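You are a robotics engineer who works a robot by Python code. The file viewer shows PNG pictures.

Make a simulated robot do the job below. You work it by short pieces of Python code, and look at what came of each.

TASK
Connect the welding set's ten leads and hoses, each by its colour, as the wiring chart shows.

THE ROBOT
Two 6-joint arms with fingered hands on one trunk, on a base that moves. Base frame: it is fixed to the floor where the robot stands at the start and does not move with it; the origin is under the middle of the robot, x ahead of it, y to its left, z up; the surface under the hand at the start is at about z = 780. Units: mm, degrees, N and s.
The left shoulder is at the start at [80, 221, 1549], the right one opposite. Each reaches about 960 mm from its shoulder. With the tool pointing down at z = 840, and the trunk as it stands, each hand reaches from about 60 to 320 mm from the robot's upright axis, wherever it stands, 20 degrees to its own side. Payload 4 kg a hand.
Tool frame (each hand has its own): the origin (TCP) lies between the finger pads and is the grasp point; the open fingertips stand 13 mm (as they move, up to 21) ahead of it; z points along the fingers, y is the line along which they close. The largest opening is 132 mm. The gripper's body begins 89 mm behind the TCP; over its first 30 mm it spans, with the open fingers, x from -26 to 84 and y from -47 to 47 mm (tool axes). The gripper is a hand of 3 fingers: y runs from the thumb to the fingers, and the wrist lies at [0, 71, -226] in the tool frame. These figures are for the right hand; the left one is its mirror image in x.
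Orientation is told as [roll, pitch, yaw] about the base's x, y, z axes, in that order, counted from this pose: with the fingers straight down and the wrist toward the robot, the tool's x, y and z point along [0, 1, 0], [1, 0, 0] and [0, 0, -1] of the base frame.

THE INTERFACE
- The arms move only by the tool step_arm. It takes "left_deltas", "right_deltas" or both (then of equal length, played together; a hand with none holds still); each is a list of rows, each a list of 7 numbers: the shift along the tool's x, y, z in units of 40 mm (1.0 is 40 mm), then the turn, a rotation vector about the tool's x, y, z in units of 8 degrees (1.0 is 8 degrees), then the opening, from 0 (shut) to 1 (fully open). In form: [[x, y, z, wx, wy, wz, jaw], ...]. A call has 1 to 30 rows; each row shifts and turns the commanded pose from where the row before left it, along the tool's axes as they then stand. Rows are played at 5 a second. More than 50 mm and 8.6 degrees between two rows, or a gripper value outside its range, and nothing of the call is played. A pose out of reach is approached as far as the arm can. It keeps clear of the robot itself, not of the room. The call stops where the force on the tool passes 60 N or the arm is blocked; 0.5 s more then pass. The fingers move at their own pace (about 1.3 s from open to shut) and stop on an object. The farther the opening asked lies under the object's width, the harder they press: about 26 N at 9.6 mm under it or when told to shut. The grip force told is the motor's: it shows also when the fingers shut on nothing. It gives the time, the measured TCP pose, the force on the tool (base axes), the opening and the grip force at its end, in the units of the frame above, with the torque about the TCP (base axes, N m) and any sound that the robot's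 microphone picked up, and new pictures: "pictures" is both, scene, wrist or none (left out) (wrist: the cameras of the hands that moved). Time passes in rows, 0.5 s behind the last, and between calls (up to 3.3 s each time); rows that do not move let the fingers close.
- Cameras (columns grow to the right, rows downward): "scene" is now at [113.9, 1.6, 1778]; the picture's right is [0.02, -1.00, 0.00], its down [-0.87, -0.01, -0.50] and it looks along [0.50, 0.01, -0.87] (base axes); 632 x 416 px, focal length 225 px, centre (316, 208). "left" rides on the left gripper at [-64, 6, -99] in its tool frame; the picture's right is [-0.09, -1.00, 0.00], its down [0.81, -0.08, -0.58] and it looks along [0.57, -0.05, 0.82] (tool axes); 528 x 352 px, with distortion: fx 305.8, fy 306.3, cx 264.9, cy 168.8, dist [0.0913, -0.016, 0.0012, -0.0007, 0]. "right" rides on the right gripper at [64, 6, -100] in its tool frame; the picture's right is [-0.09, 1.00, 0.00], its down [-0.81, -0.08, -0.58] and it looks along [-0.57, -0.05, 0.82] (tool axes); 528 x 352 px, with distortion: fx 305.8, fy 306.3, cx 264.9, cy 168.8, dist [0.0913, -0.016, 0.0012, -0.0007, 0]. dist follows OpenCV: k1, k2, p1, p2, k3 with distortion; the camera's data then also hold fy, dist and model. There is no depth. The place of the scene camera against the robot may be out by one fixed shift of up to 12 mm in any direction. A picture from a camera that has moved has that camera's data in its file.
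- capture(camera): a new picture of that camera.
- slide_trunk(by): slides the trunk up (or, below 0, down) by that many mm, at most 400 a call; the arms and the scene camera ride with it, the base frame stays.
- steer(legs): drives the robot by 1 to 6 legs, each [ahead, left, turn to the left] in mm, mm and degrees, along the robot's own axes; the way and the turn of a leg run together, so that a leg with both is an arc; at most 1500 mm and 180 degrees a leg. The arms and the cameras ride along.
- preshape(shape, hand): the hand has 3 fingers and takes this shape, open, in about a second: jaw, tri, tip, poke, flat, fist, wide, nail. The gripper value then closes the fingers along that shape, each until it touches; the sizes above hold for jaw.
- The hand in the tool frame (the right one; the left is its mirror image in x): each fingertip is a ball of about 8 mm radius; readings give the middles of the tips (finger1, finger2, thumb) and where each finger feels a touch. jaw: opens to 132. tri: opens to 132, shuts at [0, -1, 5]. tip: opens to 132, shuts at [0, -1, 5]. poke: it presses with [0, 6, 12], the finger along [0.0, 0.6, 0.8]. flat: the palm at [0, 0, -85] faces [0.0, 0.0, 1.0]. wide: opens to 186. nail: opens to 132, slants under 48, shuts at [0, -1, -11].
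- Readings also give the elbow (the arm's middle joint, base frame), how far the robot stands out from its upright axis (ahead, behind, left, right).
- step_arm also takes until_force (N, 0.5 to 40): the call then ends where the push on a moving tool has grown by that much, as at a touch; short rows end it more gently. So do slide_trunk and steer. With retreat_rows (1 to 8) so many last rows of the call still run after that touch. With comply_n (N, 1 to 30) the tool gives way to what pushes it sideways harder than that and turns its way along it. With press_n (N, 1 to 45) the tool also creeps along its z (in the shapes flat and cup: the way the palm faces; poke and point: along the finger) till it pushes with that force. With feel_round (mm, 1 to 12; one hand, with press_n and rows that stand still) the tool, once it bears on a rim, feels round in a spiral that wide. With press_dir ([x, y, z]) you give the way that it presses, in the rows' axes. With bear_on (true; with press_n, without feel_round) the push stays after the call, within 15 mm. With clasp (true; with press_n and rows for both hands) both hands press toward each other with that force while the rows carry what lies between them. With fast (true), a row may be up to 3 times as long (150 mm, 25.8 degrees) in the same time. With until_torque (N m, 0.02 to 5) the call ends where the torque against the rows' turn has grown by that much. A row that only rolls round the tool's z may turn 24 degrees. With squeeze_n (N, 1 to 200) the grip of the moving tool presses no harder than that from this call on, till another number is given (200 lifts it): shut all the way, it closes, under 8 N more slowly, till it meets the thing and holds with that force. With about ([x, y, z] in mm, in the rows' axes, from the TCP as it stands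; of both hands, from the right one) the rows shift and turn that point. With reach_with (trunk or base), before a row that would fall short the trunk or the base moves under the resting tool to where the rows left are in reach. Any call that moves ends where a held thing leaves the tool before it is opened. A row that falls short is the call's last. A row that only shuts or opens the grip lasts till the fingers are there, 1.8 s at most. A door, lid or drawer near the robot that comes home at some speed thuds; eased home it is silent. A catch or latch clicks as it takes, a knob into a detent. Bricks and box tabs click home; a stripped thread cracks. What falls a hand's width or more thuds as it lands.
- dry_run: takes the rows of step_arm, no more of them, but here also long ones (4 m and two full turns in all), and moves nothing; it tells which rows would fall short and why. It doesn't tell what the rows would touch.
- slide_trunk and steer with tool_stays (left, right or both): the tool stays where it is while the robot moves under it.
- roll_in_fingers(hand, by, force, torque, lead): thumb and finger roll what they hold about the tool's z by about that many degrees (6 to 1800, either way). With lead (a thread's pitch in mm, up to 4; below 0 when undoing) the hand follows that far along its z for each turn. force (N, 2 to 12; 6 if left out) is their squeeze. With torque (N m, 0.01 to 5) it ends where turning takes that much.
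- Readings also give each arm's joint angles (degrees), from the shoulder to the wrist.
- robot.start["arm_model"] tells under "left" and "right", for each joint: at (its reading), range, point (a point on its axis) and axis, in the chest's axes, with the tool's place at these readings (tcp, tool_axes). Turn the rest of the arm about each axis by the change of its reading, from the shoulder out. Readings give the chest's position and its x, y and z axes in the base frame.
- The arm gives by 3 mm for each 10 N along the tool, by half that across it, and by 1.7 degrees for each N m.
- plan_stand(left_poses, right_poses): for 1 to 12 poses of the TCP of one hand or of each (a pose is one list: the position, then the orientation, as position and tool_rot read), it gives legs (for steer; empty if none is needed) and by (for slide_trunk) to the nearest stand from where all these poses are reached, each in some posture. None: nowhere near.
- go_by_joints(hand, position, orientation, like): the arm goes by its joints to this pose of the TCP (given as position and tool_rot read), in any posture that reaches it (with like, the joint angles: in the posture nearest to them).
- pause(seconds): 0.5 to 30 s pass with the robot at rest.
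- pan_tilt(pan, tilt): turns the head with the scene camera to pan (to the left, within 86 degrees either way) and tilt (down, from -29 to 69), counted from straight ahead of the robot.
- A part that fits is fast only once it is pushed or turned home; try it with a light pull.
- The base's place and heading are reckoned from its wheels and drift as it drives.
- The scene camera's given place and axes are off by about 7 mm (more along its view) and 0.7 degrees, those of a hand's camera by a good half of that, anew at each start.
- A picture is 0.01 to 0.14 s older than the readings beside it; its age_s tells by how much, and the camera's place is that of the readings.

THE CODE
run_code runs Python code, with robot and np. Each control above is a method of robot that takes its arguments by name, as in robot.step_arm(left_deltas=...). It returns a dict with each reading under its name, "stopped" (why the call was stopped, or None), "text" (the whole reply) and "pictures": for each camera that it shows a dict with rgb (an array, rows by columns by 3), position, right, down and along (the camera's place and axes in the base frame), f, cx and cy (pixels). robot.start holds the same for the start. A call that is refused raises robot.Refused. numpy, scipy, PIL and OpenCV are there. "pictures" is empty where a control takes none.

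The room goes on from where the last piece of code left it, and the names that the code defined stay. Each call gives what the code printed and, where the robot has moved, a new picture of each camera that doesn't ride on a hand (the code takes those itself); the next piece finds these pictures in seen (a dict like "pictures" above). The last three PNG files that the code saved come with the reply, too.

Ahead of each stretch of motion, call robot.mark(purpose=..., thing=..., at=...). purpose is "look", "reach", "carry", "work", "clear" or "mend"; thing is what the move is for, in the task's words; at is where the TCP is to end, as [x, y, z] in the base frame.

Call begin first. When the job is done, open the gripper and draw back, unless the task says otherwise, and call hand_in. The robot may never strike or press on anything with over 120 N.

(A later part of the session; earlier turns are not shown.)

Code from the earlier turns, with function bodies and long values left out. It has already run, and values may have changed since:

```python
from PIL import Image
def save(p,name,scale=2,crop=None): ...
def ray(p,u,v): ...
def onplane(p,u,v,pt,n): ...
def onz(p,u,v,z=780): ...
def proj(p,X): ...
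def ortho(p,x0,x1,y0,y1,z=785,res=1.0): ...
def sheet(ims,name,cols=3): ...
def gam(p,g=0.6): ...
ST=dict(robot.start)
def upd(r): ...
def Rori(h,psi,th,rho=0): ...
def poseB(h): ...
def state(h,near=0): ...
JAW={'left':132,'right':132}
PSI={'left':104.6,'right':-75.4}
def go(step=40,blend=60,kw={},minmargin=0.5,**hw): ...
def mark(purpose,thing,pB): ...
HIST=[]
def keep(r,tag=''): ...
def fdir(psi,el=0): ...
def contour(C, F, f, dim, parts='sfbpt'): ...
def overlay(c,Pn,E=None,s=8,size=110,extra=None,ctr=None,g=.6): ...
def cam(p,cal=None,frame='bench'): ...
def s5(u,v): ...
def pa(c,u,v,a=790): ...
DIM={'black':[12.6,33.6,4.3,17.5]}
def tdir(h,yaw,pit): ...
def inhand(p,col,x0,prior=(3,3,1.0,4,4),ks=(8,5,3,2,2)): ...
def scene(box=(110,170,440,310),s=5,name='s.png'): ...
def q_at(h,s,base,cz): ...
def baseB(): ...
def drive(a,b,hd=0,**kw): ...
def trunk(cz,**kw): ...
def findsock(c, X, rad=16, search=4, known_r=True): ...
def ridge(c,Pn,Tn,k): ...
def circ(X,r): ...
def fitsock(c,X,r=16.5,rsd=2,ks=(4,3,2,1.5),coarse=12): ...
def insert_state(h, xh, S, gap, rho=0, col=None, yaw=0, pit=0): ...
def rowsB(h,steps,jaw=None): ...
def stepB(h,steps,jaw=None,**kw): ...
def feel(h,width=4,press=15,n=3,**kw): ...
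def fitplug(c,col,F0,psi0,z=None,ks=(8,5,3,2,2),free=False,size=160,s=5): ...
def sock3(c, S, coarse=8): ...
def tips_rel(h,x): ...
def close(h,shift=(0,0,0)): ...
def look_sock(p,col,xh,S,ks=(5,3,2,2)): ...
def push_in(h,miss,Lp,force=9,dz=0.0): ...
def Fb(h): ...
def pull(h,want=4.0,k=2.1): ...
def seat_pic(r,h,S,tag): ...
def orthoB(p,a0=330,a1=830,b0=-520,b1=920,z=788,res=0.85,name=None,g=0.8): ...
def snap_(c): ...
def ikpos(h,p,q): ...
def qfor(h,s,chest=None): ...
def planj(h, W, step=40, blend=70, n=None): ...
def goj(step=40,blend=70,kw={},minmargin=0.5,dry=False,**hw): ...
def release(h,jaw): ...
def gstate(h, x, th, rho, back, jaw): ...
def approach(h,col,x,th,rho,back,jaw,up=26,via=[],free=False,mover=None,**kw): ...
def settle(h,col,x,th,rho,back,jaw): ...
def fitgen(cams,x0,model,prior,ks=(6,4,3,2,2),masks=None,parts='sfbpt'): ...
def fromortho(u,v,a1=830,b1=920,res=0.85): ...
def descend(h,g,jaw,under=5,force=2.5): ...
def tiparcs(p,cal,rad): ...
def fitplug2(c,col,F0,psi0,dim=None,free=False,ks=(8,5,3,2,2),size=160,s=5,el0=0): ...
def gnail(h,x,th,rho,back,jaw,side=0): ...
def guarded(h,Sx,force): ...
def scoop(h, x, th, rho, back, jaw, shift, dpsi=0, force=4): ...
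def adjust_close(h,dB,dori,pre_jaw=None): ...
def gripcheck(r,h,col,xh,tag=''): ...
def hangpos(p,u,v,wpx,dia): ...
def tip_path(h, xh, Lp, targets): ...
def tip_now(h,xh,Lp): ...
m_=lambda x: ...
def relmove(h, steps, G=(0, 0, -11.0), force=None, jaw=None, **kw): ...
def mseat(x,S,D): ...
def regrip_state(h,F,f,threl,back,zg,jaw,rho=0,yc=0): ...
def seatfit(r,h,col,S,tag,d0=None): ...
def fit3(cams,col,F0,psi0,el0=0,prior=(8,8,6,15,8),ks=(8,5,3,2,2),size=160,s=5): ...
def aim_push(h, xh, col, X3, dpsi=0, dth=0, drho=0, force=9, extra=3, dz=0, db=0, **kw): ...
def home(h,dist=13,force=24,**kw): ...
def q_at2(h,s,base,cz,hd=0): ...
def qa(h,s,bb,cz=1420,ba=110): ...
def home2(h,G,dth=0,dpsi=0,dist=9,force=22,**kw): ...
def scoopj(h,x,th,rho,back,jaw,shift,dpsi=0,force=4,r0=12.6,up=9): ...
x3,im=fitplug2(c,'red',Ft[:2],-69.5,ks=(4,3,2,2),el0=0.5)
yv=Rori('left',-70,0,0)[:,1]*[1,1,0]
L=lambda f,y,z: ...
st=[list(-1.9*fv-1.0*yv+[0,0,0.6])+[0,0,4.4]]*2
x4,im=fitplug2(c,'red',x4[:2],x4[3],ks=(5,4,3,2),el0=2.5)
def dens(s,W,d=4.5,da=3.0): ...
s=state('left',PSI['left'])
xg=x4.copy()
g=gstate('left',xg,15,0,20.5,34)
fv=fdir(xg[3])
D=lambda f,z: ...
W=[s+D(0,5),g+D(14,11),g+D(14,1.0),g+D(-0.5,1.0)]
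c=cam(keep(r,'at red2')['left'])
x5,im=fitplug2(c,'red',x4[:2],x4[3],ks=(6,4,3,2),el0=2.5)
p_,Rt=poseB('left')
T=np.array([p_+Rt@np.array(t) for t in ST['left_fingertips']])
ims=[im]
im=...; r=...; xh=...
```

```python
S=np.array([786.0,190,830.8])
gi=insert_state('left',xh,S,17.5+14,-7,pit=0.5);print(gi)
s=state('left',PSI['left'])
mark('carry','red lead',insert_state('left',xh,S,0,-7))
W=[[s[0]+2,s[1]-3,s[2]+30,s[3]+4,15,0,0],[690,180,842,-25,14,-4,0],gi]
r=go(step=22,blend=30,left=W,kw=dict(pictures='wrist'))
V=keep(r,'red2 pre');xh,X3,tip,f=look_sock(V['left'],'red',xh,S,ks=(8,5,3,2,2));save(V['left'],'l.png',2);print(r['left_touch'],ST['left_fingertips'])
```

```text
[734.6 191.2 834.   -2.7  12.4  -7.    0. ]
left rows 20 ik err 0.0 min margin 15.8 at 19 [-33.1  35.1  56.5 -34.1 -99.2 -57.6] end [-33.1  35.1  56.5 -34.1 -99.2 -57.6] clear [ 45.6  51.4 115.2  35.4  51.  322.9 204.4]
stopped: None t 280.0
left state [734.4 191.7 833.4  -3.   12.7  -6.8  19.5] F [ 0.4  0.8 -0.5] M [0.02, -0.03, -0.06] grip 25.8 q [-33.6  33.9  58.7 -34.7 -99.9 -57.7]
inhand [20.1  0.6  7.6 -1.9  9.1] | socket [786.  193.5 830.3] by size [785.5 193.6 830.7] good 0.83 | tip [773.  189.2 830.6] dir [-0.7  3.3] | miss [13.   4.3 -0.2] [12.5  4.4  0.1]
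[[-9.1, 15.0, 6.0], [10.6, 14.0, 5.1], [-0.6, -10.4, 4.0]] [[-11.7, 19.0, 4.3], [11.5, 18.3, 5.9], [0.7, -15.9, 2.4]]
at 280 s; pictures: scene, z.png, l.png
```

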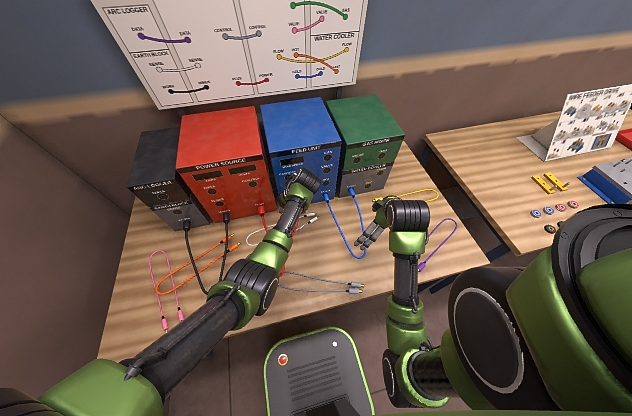

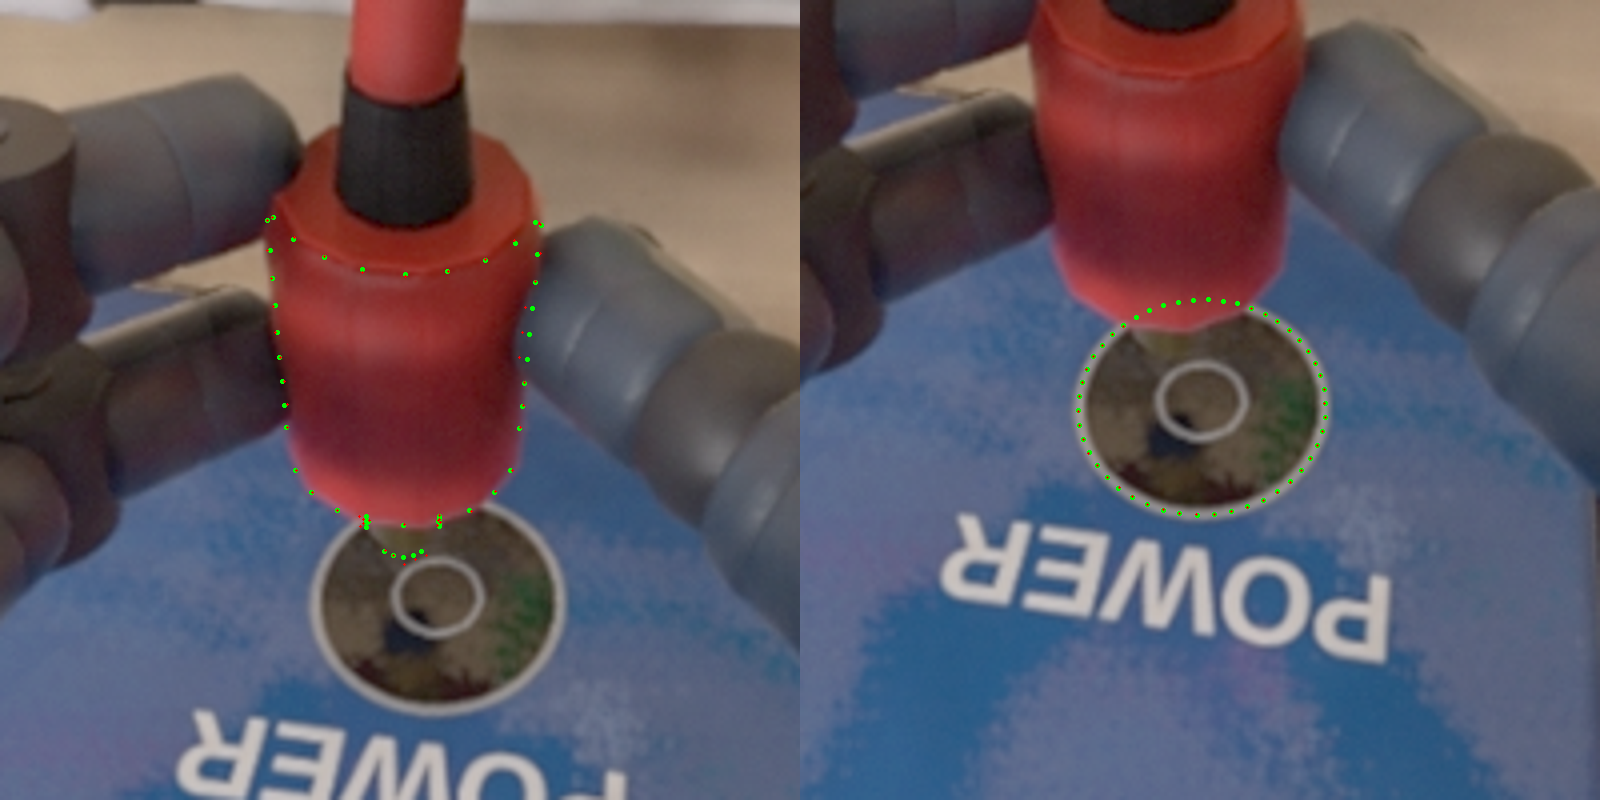

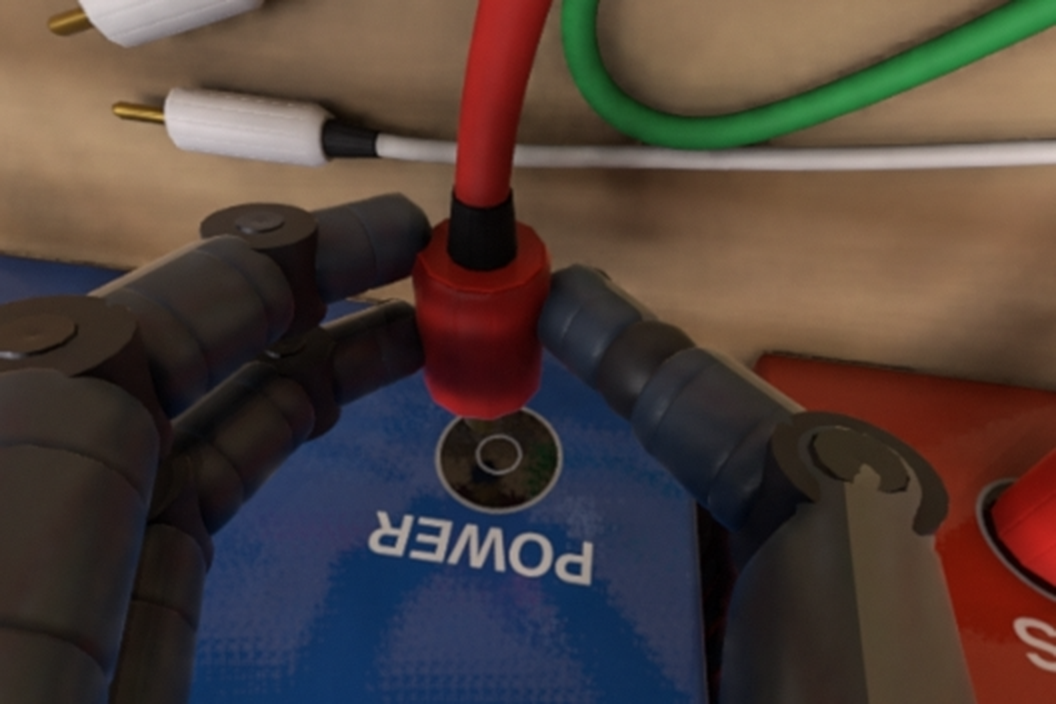

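```python
def seat(h,xh,col,X3,dpsi=0,dth=0,force=9,hf=24,hd=11,sq=200,**kw):
    mark('work',col+' lead',insert_state(h,xh,X3,0,state(h)[5]))
    r,dep=aim_push(h,xh,col,X3,dpsi=dpsi,dth=dth,force=force,**kw);ok='snap' in r['text']
    if not ok and dep>DIM[col][3]-6.5:
        r,ok=home2(h,xh[:3],0,0,hd,hf,squeeze_n=sq)
    if ok: r=pull(h,3.5,2.0)
    V=keep(r,col+' seat');save(V[h],h[0]+'.png',2)
    if not ok: look_sock(V[h],col,xh,X3)
    return r,ok
r,ok=seat('left',xh,'red',X3,dpsi=0.5,dth=-2.2,hd=12)
```

```text
stopped: stopped in row 11 (left hand): the force on the tool changed by as much as was asked; the commanded pose now lies on the row's line, as far along as the tool got t 282.7
   stopped in row 11 (left hand): the force on the tool changed by as much as was asked; the commanded pose now lies on the row's line, as far along as the tool got
left state [747.6 196.4 831.8  -2.6  10.4  -6.7  19.6] F [-5.   0.4  0.8] M [0.01, -0.01, -0.11] grip 26.2 q [-32.1  37.6  52.5 -33.7 -98.8 -58.6]
   touch [[-9.9, 15.0, 5.1], [11.2, 13.9, 4.4], [0.0, -10.8, 4.0]] tips [[-11.7, 19.0, 4.3], [11.5, 18.3, 5.9], [0.7, -15.9, 2.4]] front 769.6
   depth 0.8 False
inhand [19.7  0.6  6.9 -2.2  8.6] | socket [785.5 193.7 830.9] by size [786.2 193.6 830.4] good 0.73 | tip [785.9 194.  828.6] dir [-0.2  1.5] | miss [-0.5 -0.3  2.2] [ 0.2 -0.5  1.7]
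at 283 s; pictures: scene, l.png, z.png
```

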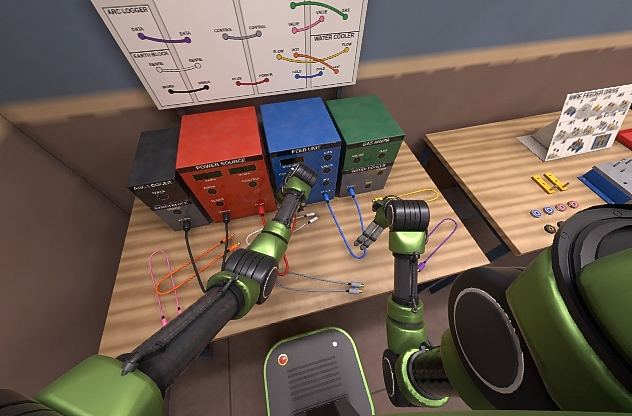

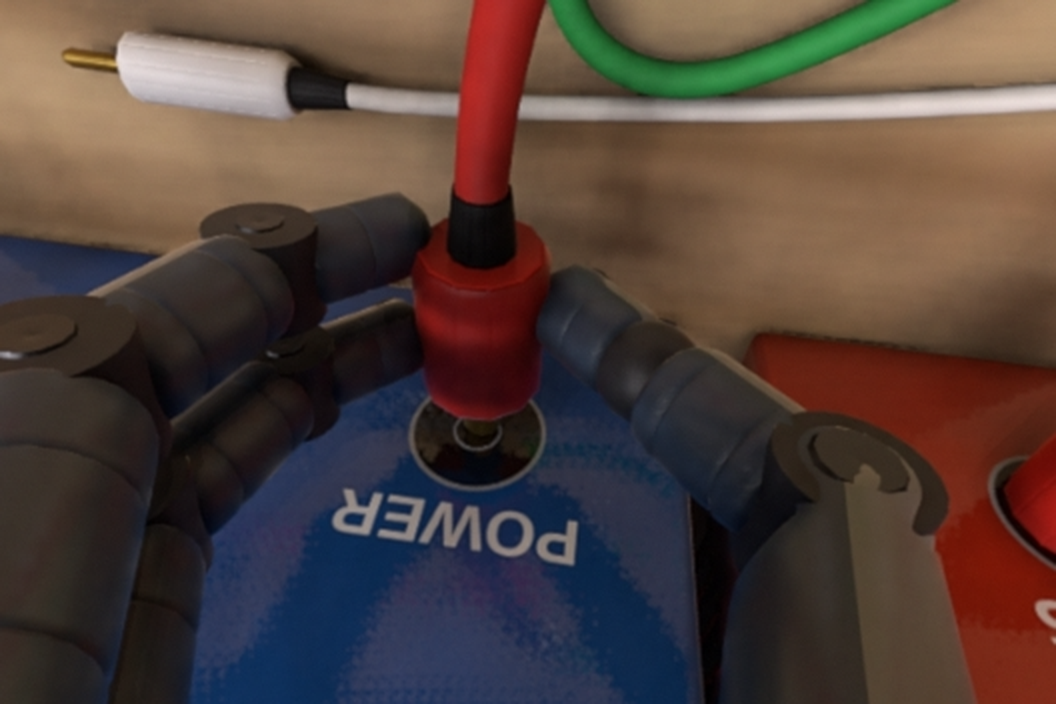

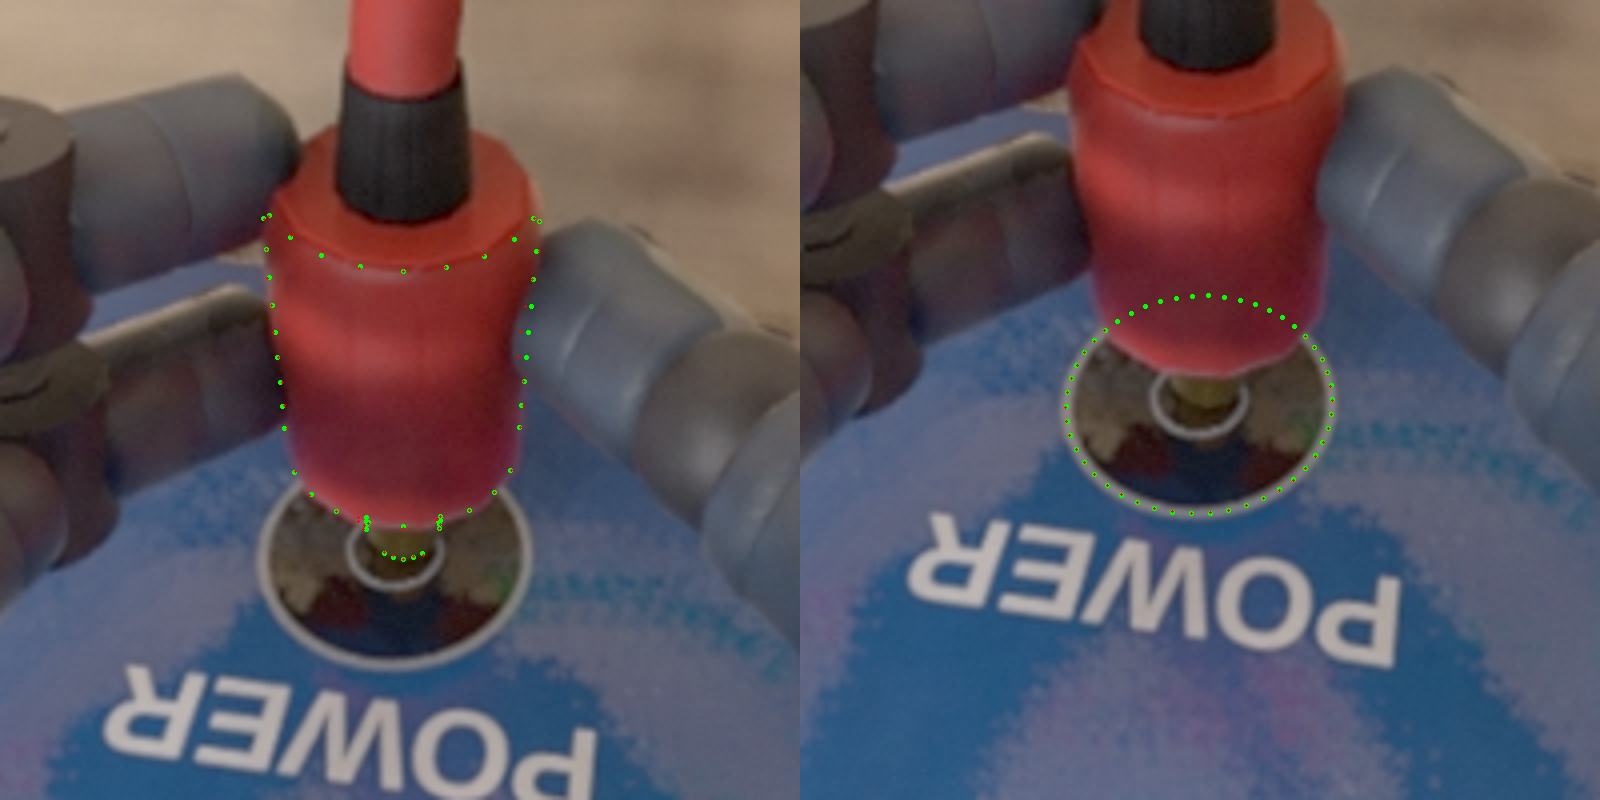

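```python
def retry(h,xh,col,X3,db,dz,force=9,hf=24,hd=12,back=None,dpsi=0,dth=0,sq=200):
    Lp=DIM[col][3];G=np.array(xh[:3])+tdir(h,xh[3],xh[4])*Lp
    back=max(0,-Fb(h)[0])/2+1.2 if back is None else back
    st=[[-back,db*.4,dz*.4,dpsi/2,dth/2,0],[0,db*.6,dz*.6,dpsi/2,dth/2,0]]+[[1.2,0,0,0,0,0]]*3+[[2.0,0,0,0,0,0]]*int((Lp+3)/2)
    r=relmove(h,st,G,force+max(0,-Fb(h)[0])*0);PSI[h]=state(h,PSI[h])[3]
    p,Rt=poseB(h);dep=(p+Rt@G-X3)[0];print('   depth',round(dep,1));ok='snap' in r['text']
    if not ok and dep>Lp-6.5: r,ok=home2(h,xh[:3],0,0,hd,hf,squeeze_n=sq)
    if ok: r=pull(h,3.5,2.0)
    V=keep(r,col+' seat');save(V[h],h[0]+'.png',2)
    if not ok: look_sock(V[h],col,xh,X3)
    return r,ok
X3=np.array([786,193.6,830.5])
r,ok=retry('left',xh,'red',X3,-0.8,2.0)
```

```text
stopped: stopped in row 15 (left hand): the force on the tool changed by as much as was asked; the commanded pose now lies on the row's line, as far along as the tool got t 286.2
   stopped in row 15 (left hand): the force on the tool changed by as much as was asked; the commanded pose now lies on the row's line, as far along as the tool got
left state [760.6 194.4 832.8  -2.7  10.3  -6.5  19.3] F [-3.4 -0.1  1.2] M [-0.02, -0.05, -0.07] grip 26.4 q [-31.5  40.4  47.7 -33.7 -96.9 -58.3]
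   touch [[-8.7, 14.5, 4.5], [11.1, 13.8, 5.0], [-0.3, -10.5, 3.7]] tips [[-11.7, 19.0, 4.3], [11.5, 18.3, 5.9], [0.7, -15.9, 2.4]] front 782.6
   depth 13.2
stopped: None t 288.4
   heard: snap
left state [766.1 194.5 834.4  -2.6   9.8  -6.3  19.7] F [-19.3   1.1   3.1] M [-0.02, -0.01, -0.03] grip 25.8 q [-31.1  43.1  42.7 -33.4 -95.3 -57.5]
   touch [[-10.3, 15.1, 4.5], [11.4, 13.8, 4.7], [-0.9, -11.2, 3.7]] tips [[-11.7, 19.0, 4.3], [11.5, 18.3, 5.9], [0.7, -15.9, 2.4]] front 790.3
   snapped True
stopped: None t 289.9
left state [765.8 195.3 833.7  -2.2  10.5  -6.5  19.8] F [ 6.6 -0.  -2.1] M [-0.04, -0.04, -0.09] grip 25.7 q [-31.4  40.9  47.  -33.8 -96.7 -57.8]
   touch [[-9.2, 14.5, 4.3], [10.7, 14.0, 4.7], [0.1, -10.3, 4.7]]
   pull 6.6 N; moved -0.3
at 290 s; pictures: scene, l.png
```

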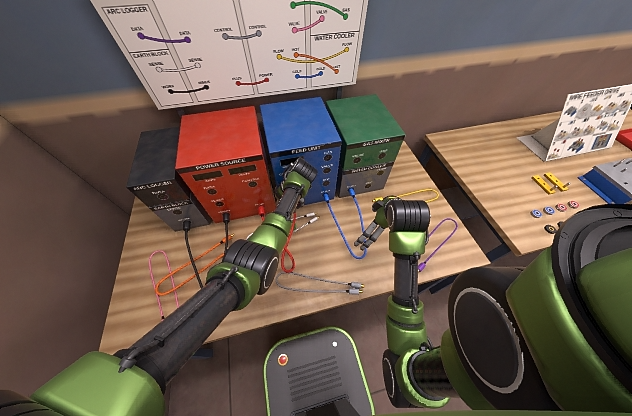

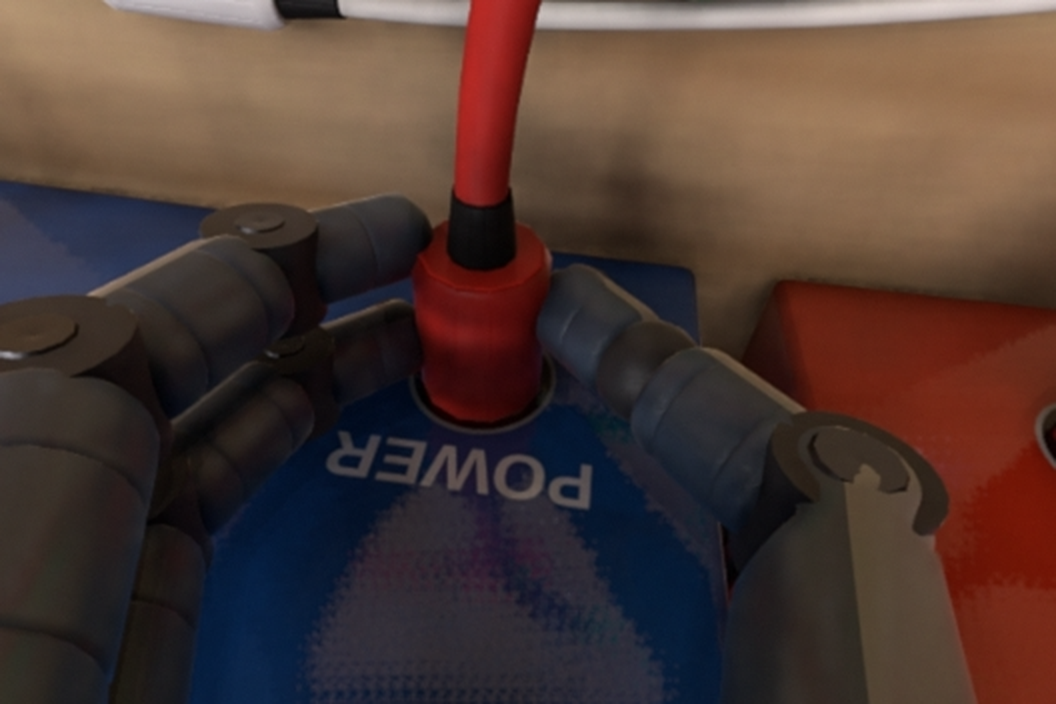

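```python
L=[p for p in HIST if p.get('hand')=='left' and p['tag']=='cap'][-3:]
for p in L: print(cam(p)['position'])
c1,c2,c3=[cam(p) for p in L]
DIM['orange']=[8.6,35.0,3.45,16.7]
xo1,i1=fitplug2(c1,'orange',onz(c1,417,100,788.6)[:2],-63,size=110,s=6);xo2,i2=fitplug2(c1,'orange',onz(c1,447,126,788.6)[:2],-63,size=110,s=6);print(xo1,xo2)
xf,i3=fitplug2(c1,'orange',xo1[:2],xo1[3],free=True,size=110,s=6);print(xf)
# black MINUS strand: in c1 it runs (497,0),(484,40),(474,80),(468,120),(468,170); in c3 (110,230),(130,255),(155,281)
def curve_tri(ca,A,cb,B):
    B=np.array(B,float);Bd=np.vstack([B[i]+(B[i+1]-B[i])*t for i in range(len(B)-1) for t in np.linspace(-0.2,1.2,29)])
    for u,v in A:
        o,d=ray(ca,u,v);P=o+np.outer(np.linspace(60,500,441),d);uv=proj(cb,P)
        D=np.linalg.norm(uv[:,None]-Bd[None],axis=2).min(1);i=D.argmin();print((u,v),P[i],D[i].round(1))
cs=cam(seen['scene'])
curve_tri(c1,[(497,0),(484,40),(474,80),(468,120),(467,150),(468,172)],c2,[(57,62),(62,85),(72,106),(100,160),(132,205),(150,228),(170,248)])
sheet([i1,i2,i3],'z.png',3)
Image.fromarray(ortho(gam(c1,.8),560,790,340,600,789,0.3)).save('o.png')
```

```text
[ 442.9  383.3 1041.1]
[ 449.   752.2 1040.6]
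[449.4 751.5 993.9]
[659.8 438.9 788.4 -58.9  -5.2] [704.7 461.  788.4 -60.6  -2. ]
[660.5 438.1 788.2 -63.5  -0.3   8.4  34.6   1.9  15.1]
(497, 0) [583.3 487.7 804.8] 0.9
(484, 40) [608.2 480.6 807.7] 1.2
(474, 80) [638.  473.6 812.1] 0.5
(468, 120) [674.1 467.7 818.2] 0.4
(467, 150) [705.7 464.7 824.6] 0.4
(468, 172) [734.5 464.2 828.1] 0.2
at 290 s; pictures: z.png, o.png
```

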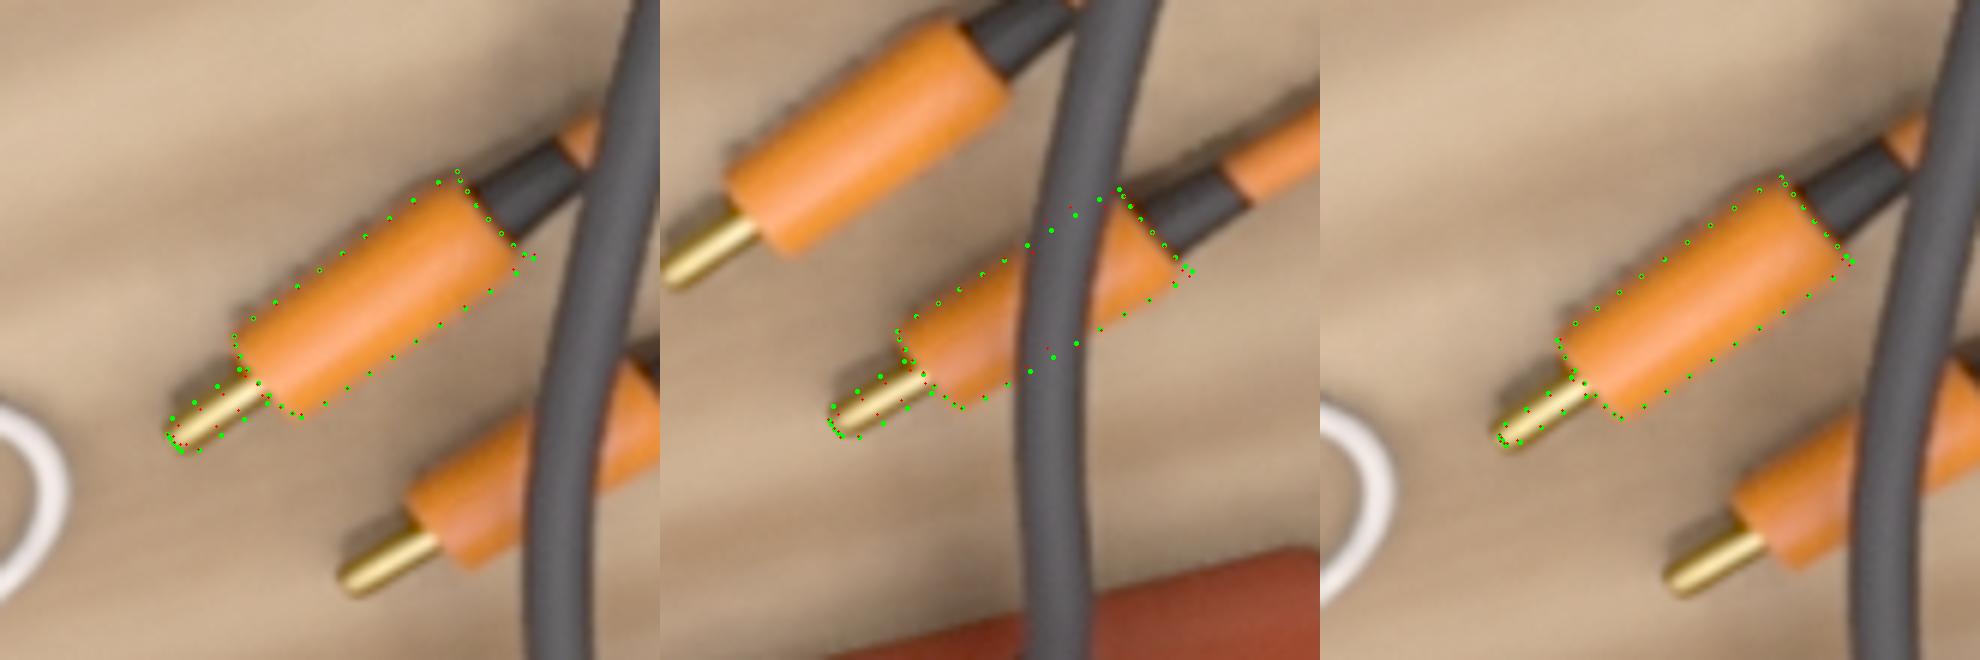

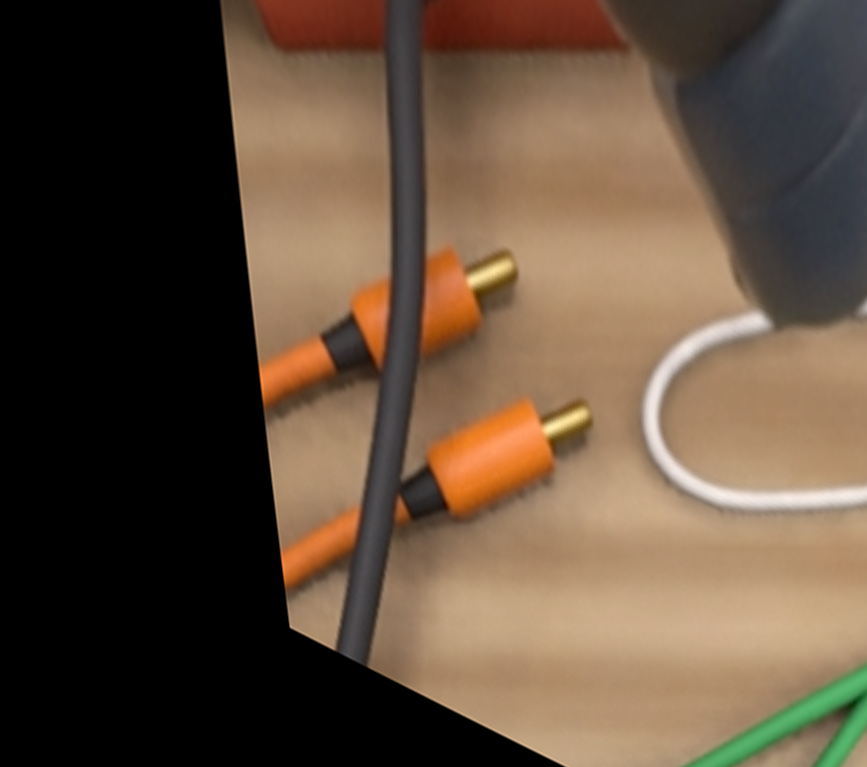

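```python
pp=[p for p in HIST if p['tag']=='at blue2'][0];ct=cam(pp,frame='tool')
for nm,uv,x0 in (('tip',(312,181),0),('knuckle',(372,216),0),('mid',(420,245),0),('joint2 face',(490,262),-12),('f tip',(178,142),-12),('f joint',(86,122),-22)):
    print(nm,onplane(ct,*uv,[x0,0,0],[1,0,0]))
print(pp['tips'])
for ps in (-75,-90,-100):
    print(ps,qa('left',gnail('left',[640,428,788.4,ps],8,0,19.5,30),254,1372,113))
for w in ([640,400,880,-85,35,0],[615,340,1020,-80,58,0],[600,300,1200,-75,75,0],[620,280,1400,-70,85,0]): print(w,qa('left',w,254,1372,113))
```

```text
tip [  0.  -25.1 -11.7]
knuckle [  0.  -42.  -27.5]
mid [  0.  -52.5 -37.9]
joint2 face [-12.  -57.  -52.4]
f tip [-12.   20.9 -12.4]
f joint [-22.   41.6 -22.6]
[[-11.5  23.5 -10.6]
 [ 11.9  24.  -10.4]
 [  0.  -24.4 -11.9]]
-75 ([-3, -2, 100, -6, -57, -158], 14)
-90 ([0, -1, 98, 8, -57, -179], -7)
-100 ([2, 1, 96, 16, -60, 167], 5)
[640, 400, 880, -85, 35, 0] ([8, -1, 108, 31, -66, -171], 1)
[615, 340, 1020, -80, 58, 0] ([7, -4, 125, 42, -69, -151], 21)
[600, 300, 1200, -75, 75, 0] ([4, 3, 142, 39, -74, -121], 5)
[620, 280, 1400, -70, 85, 0] ([-1, 33, 145, 28, -92, -94], 2)
at 290 s; pictures: none, as the robot has not moved
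```

```python
s=state('left',PSI['left'])
pk=np.array([652,236,900,-80,9,0,70])
mark('clear','red lead',pk)
r=release('left',35)
r=go(step=34,blend=45,left=[[s[0]-16,s[1]+4,s[2]+50,s[3],13,-6,38],pk],kw=dict(pictures='none'))
xo=np.array([660.3,438.3,788.3,-63.5])
mark('reach','orange lead',gnail('left',[635,428,788.3,-88],10,0,19.5,30))
r=upd(robot.preshape(shape='nail',hand='left'));JAW['left']=132
r=drive(110,454)
g=gnail('left',[653,419,788.3,-86],8,0,19.5,34);print(g)
g1=g.copy();g1[2]+=38;g1[1]-=3
r=go(step=20,blend=30,left=[g1],kw=dict(pictures='wrist'))
V=keep(r,'pre orange');cL=cam(V['left']);x,im=fitplug2(cL,'orange',xo[:2],xo[3],ks=(10,6,4,3,2));print(x);sheet([im],'z.png',1);save(V['left'],'l.png',2)
pR=snap_('right');save(pR,'r.png',2)
```

```text
stopped: None t 291.9
left state [765.4 195.2 834.1  -2.5  10.2  -6.4  36. ] F [ 0.1 -1.6  0.9] M [-0.0, -0.02, 0.03] grip 0.1 q [-31.4  41.3  46.3 -33.7 -96.6 -57.8]
   touch None
left rows 16 ik err 0.0 min margin 11.9 at 2 [ -32.3   34.4   65.9  -36.9 -103.1  -68. ] end [ -29.2   11.8  102.8  -18.7  -78.2 -139.6] clear [ 13.7  18.1  84.2   7.1  15.7 291.5 171.1]
stopped: None t 295.6
left state [649.  236.1 900.2 -79.8   9.2   0.   68.1] F [0.6 0.1 0.1] M [0.04, 0.02, 0.03] grip 0.0 q [ -29.6   10.6  104.6  -19.1  -78.6 -139.2]
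stopped: None t 298.6
base [111.4 454.2  -0.3]
left state [643.7 440.8 900.9 -79.6   9.3   0.1 132. ] F [0.5 0.2 0.5] M [0.0, 0.0, -0.02] grip 0.0 q [ -29.6   10.6  104.7  -19.   -78.6 -139.2]
right state [532.5 182.4 960.2  49.6  18.2  -0.  131.8] F [-0.7  0.4  0.4] M [-0.02, -0.01, 0.03] grip 0.0 q [  14.1  -13.   140.1   -4.1  -83.9 -148.2]
[651.7 437.2 779.7 -86.    8.    0.   34. ]
left rows 7 ik err 0.0 min margin 30.0 at 6 [ -28.8   10.1   91.   -16.7  -64.  -142. ] end [ -28.8   10.1   91.   -16.7  -64.  -142. ] clear [104.4 129.8 124.7 118.3 155.9 437.7 316.1]
stopped: None t 300.6
left state [654.  433.4 816.5 -85.9   8.2  -0.1  38.1] F [ 0.4  0.  -0.7] M [-0.04, -0.0, 0.02] grip 3.3 q [ -29.     9.8   91.6  -16.8  -64.3 -141.7]
[665.  440.9 788.4 -58.7  -4.1]
at 301 s; pictures: scene, z.png, l.png, r.png
```

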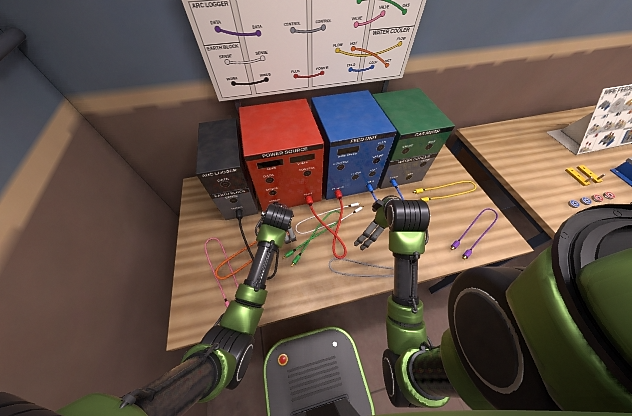

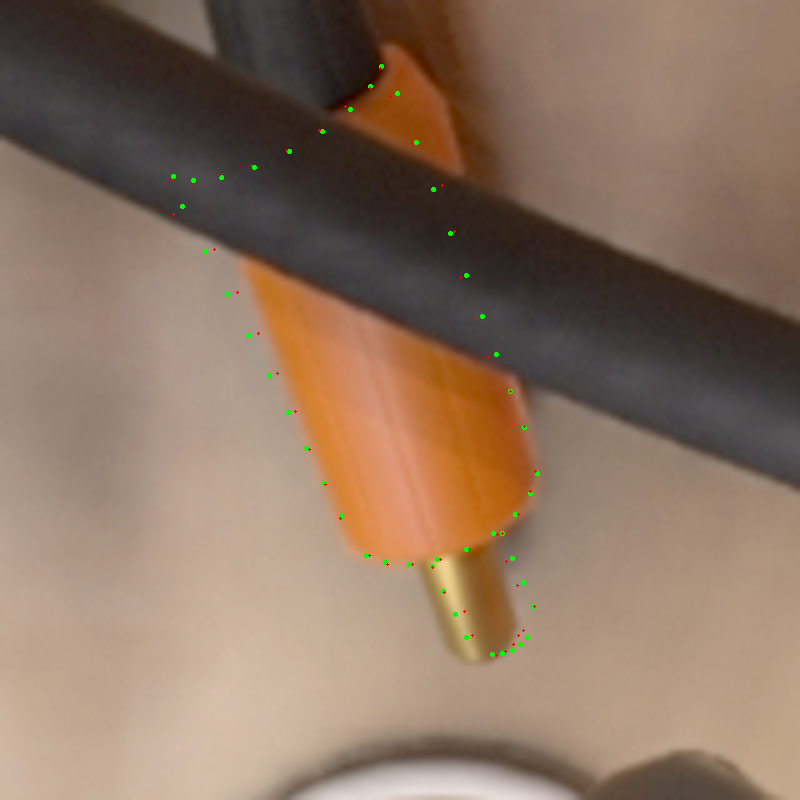

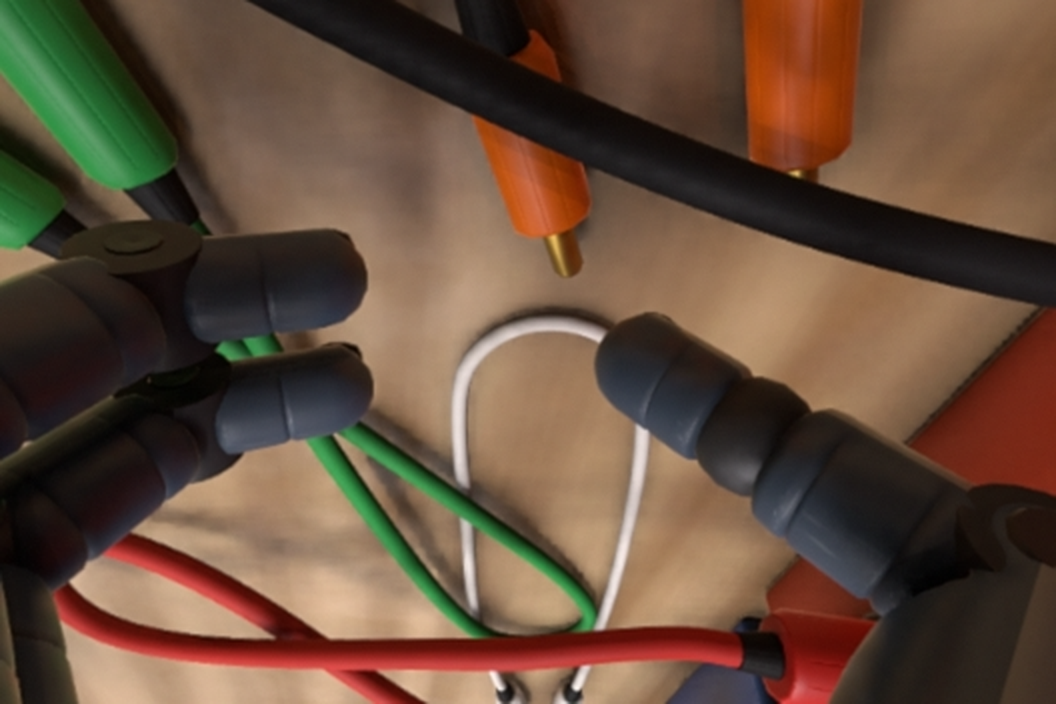

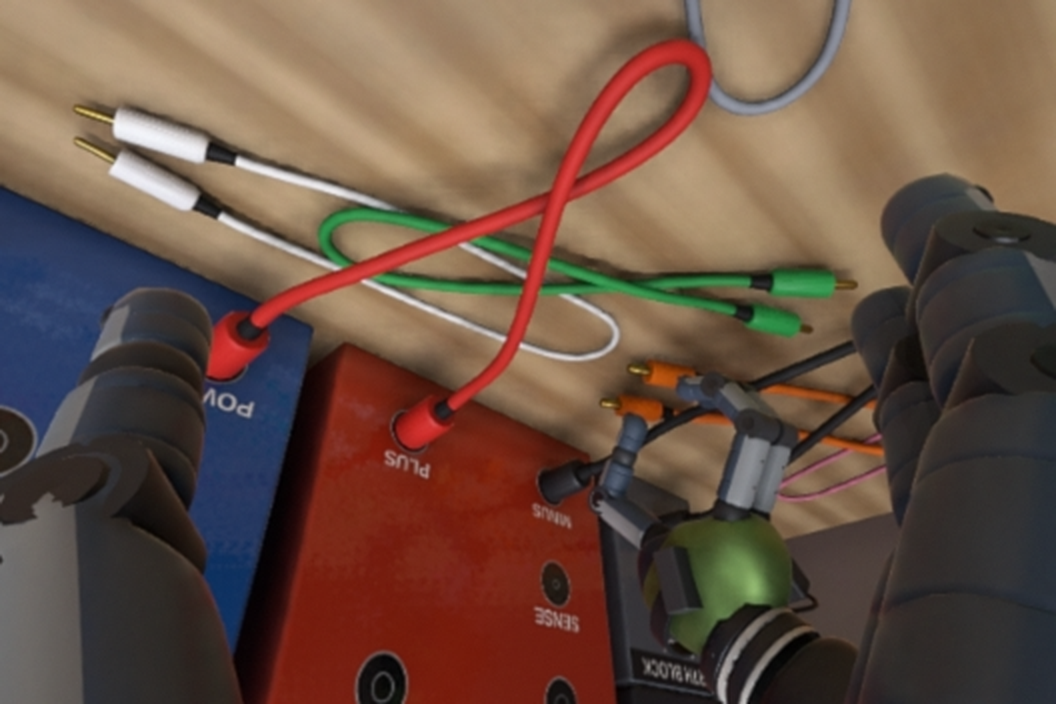

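```python
s=state('left',PSI['left']);s[6]=34
g0=gnail('left',[658,421.5,788.3,-86],8,0,19.5,34);g1=gnail('left',[633,427,788.3,-86],10,0,19.5,34)
Z=lambda z:np.r_[0,0,z,0,0,0,0]
Sx=dens(s,[g0+Z(12),g0+Z(2.5),g1+Z(2.5)])
r=guarded('left',Sx,4)
c=cam(keep(r,'at orange')['left']);save(HIST[-1],'l.png',2)
Image.fromarray(ortho(gam(c,.8),580,730,380,520,789,0.2)).save('o.png')
```

```text
stopped: None t 304.2
left state [631.9 444.4 781.9 -86.1   9.7   0.   34.5] F [ 0.4 -0.3 -0.3] M [-0.03, -0.01, 0.0] grip 0.0 q [ -28.5    5.    91.8  -16.1  -58.7 -140.4]
   touch None
at 304 s; pictures: scene, l.png, o.png
```

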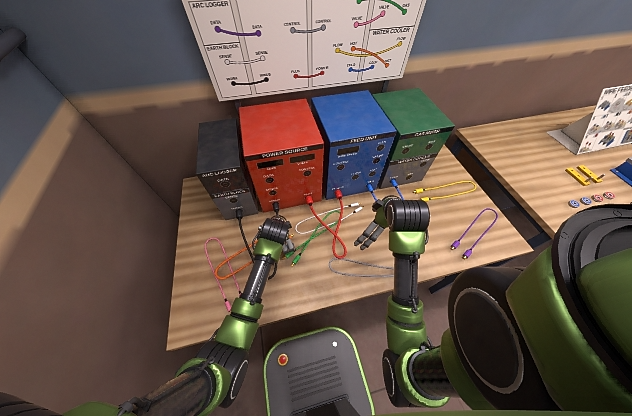

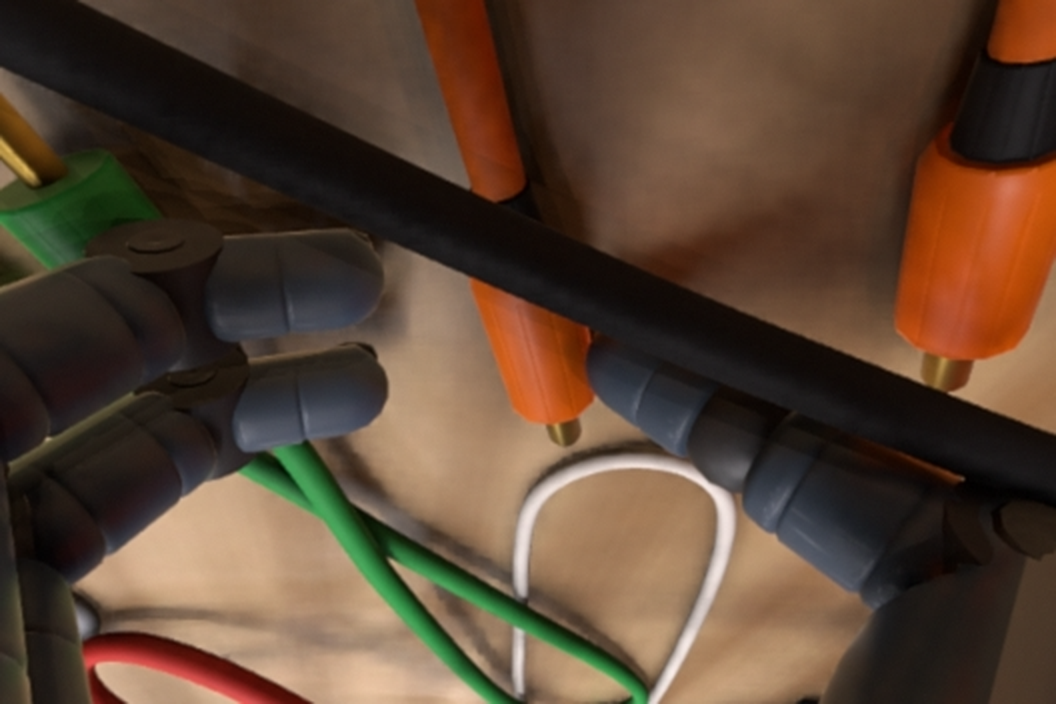

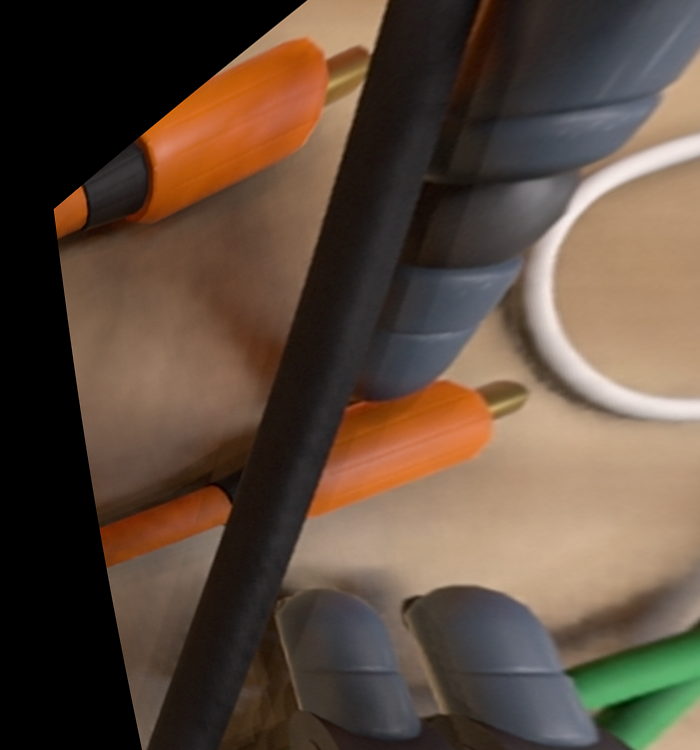

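```python
def fitflat(c,col,F0,psi0,parts='sfpt',ks=(6,4,3,2,2),el=0,size=160,s=5):
    D=DIM[col];m=lambda x:(np.r_[x[:2],779.8+D[0]+max(0,D[1]*np.sin(np.radians(el)))],fdir(x[2],el),D)
    x,sd,obs=fitgen([c],[F0[0],F0[1],psi0],m,[10,10,15],ks,parts=parts)
    return np.r_[m(x)[0],x[2]],overlay(c,contour(c['position'],*m(x),parts)[0],obs[0][0],s=s,size=size)
Ft=onz(c,278,211,797);print(Ft)
x,im=fitflat(c,'orange',Ft,-73);print(x);tips_rel('left',x)
xg=x.copy();gc=x[:3]-19.5*fdir(x[3]);ps=-82.5;xg[:3]=gc+19.5*fdir(ps);xg[3]=ps
g=gnail('left',xg,12,0,19.5,27);g[:3]-=1.5*fdir(ps+90);print(g)
s=state('left',PSI['left']);s[6]=34
Sx=dens(s,[g+Z(2)],3.5,2)+[g+Z(2-1.2*k) for k in range(1,6)]
r=guarded('left',Sx,2.5)
c=cam(keep(r,'at orange')['left']);x2,im2=fitflat(c,'orange',x,x[3]);print(x2);tips_rel('left',x2)
sheet([im,im2],'z.png',2);save(HIST[-1],'l.png',2)
```

```text
[646.1 432.7 797. ]
[645.4 432.7 788.4 -69.3]
   along -35.9 side -29.0 up 2.9
   along -13.4 side -35.3 up 5.5
   along -11.0 side 17.4 up 5.2
[637.2 449.1 780.6 -82.5  12.    0.   27. ]
stopped: stopped in row 6 (left hand): the force on the tool changed by as much as was asked; the commanded pose now lies on the row's line, as far along as the tool got t 305.9
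   stopped in row 6 (left hand): the force on the tool changed by as much as was asked; the commanded pose now lies on the row's line, as far along as the tool got
left state [635.4 448.1 784.  -83.   11.8   0.3  26.6] F [-1.4 -1.8 -0.3] M [0.1, -0.05, -0.13] grip 0.1 q [ -27.5    4.6   92.1  -16.4  -57.9 -137.3]
   touch None
[645.6 430.9 788.4 -69.4]
   along -38.8 side -21.9 up 4.5
   along -15.7 side -26.0 up 9.3
   along -16.2 side 19.8 up 6.8
at 306 s; pictures: scene, z.png, l.png
```

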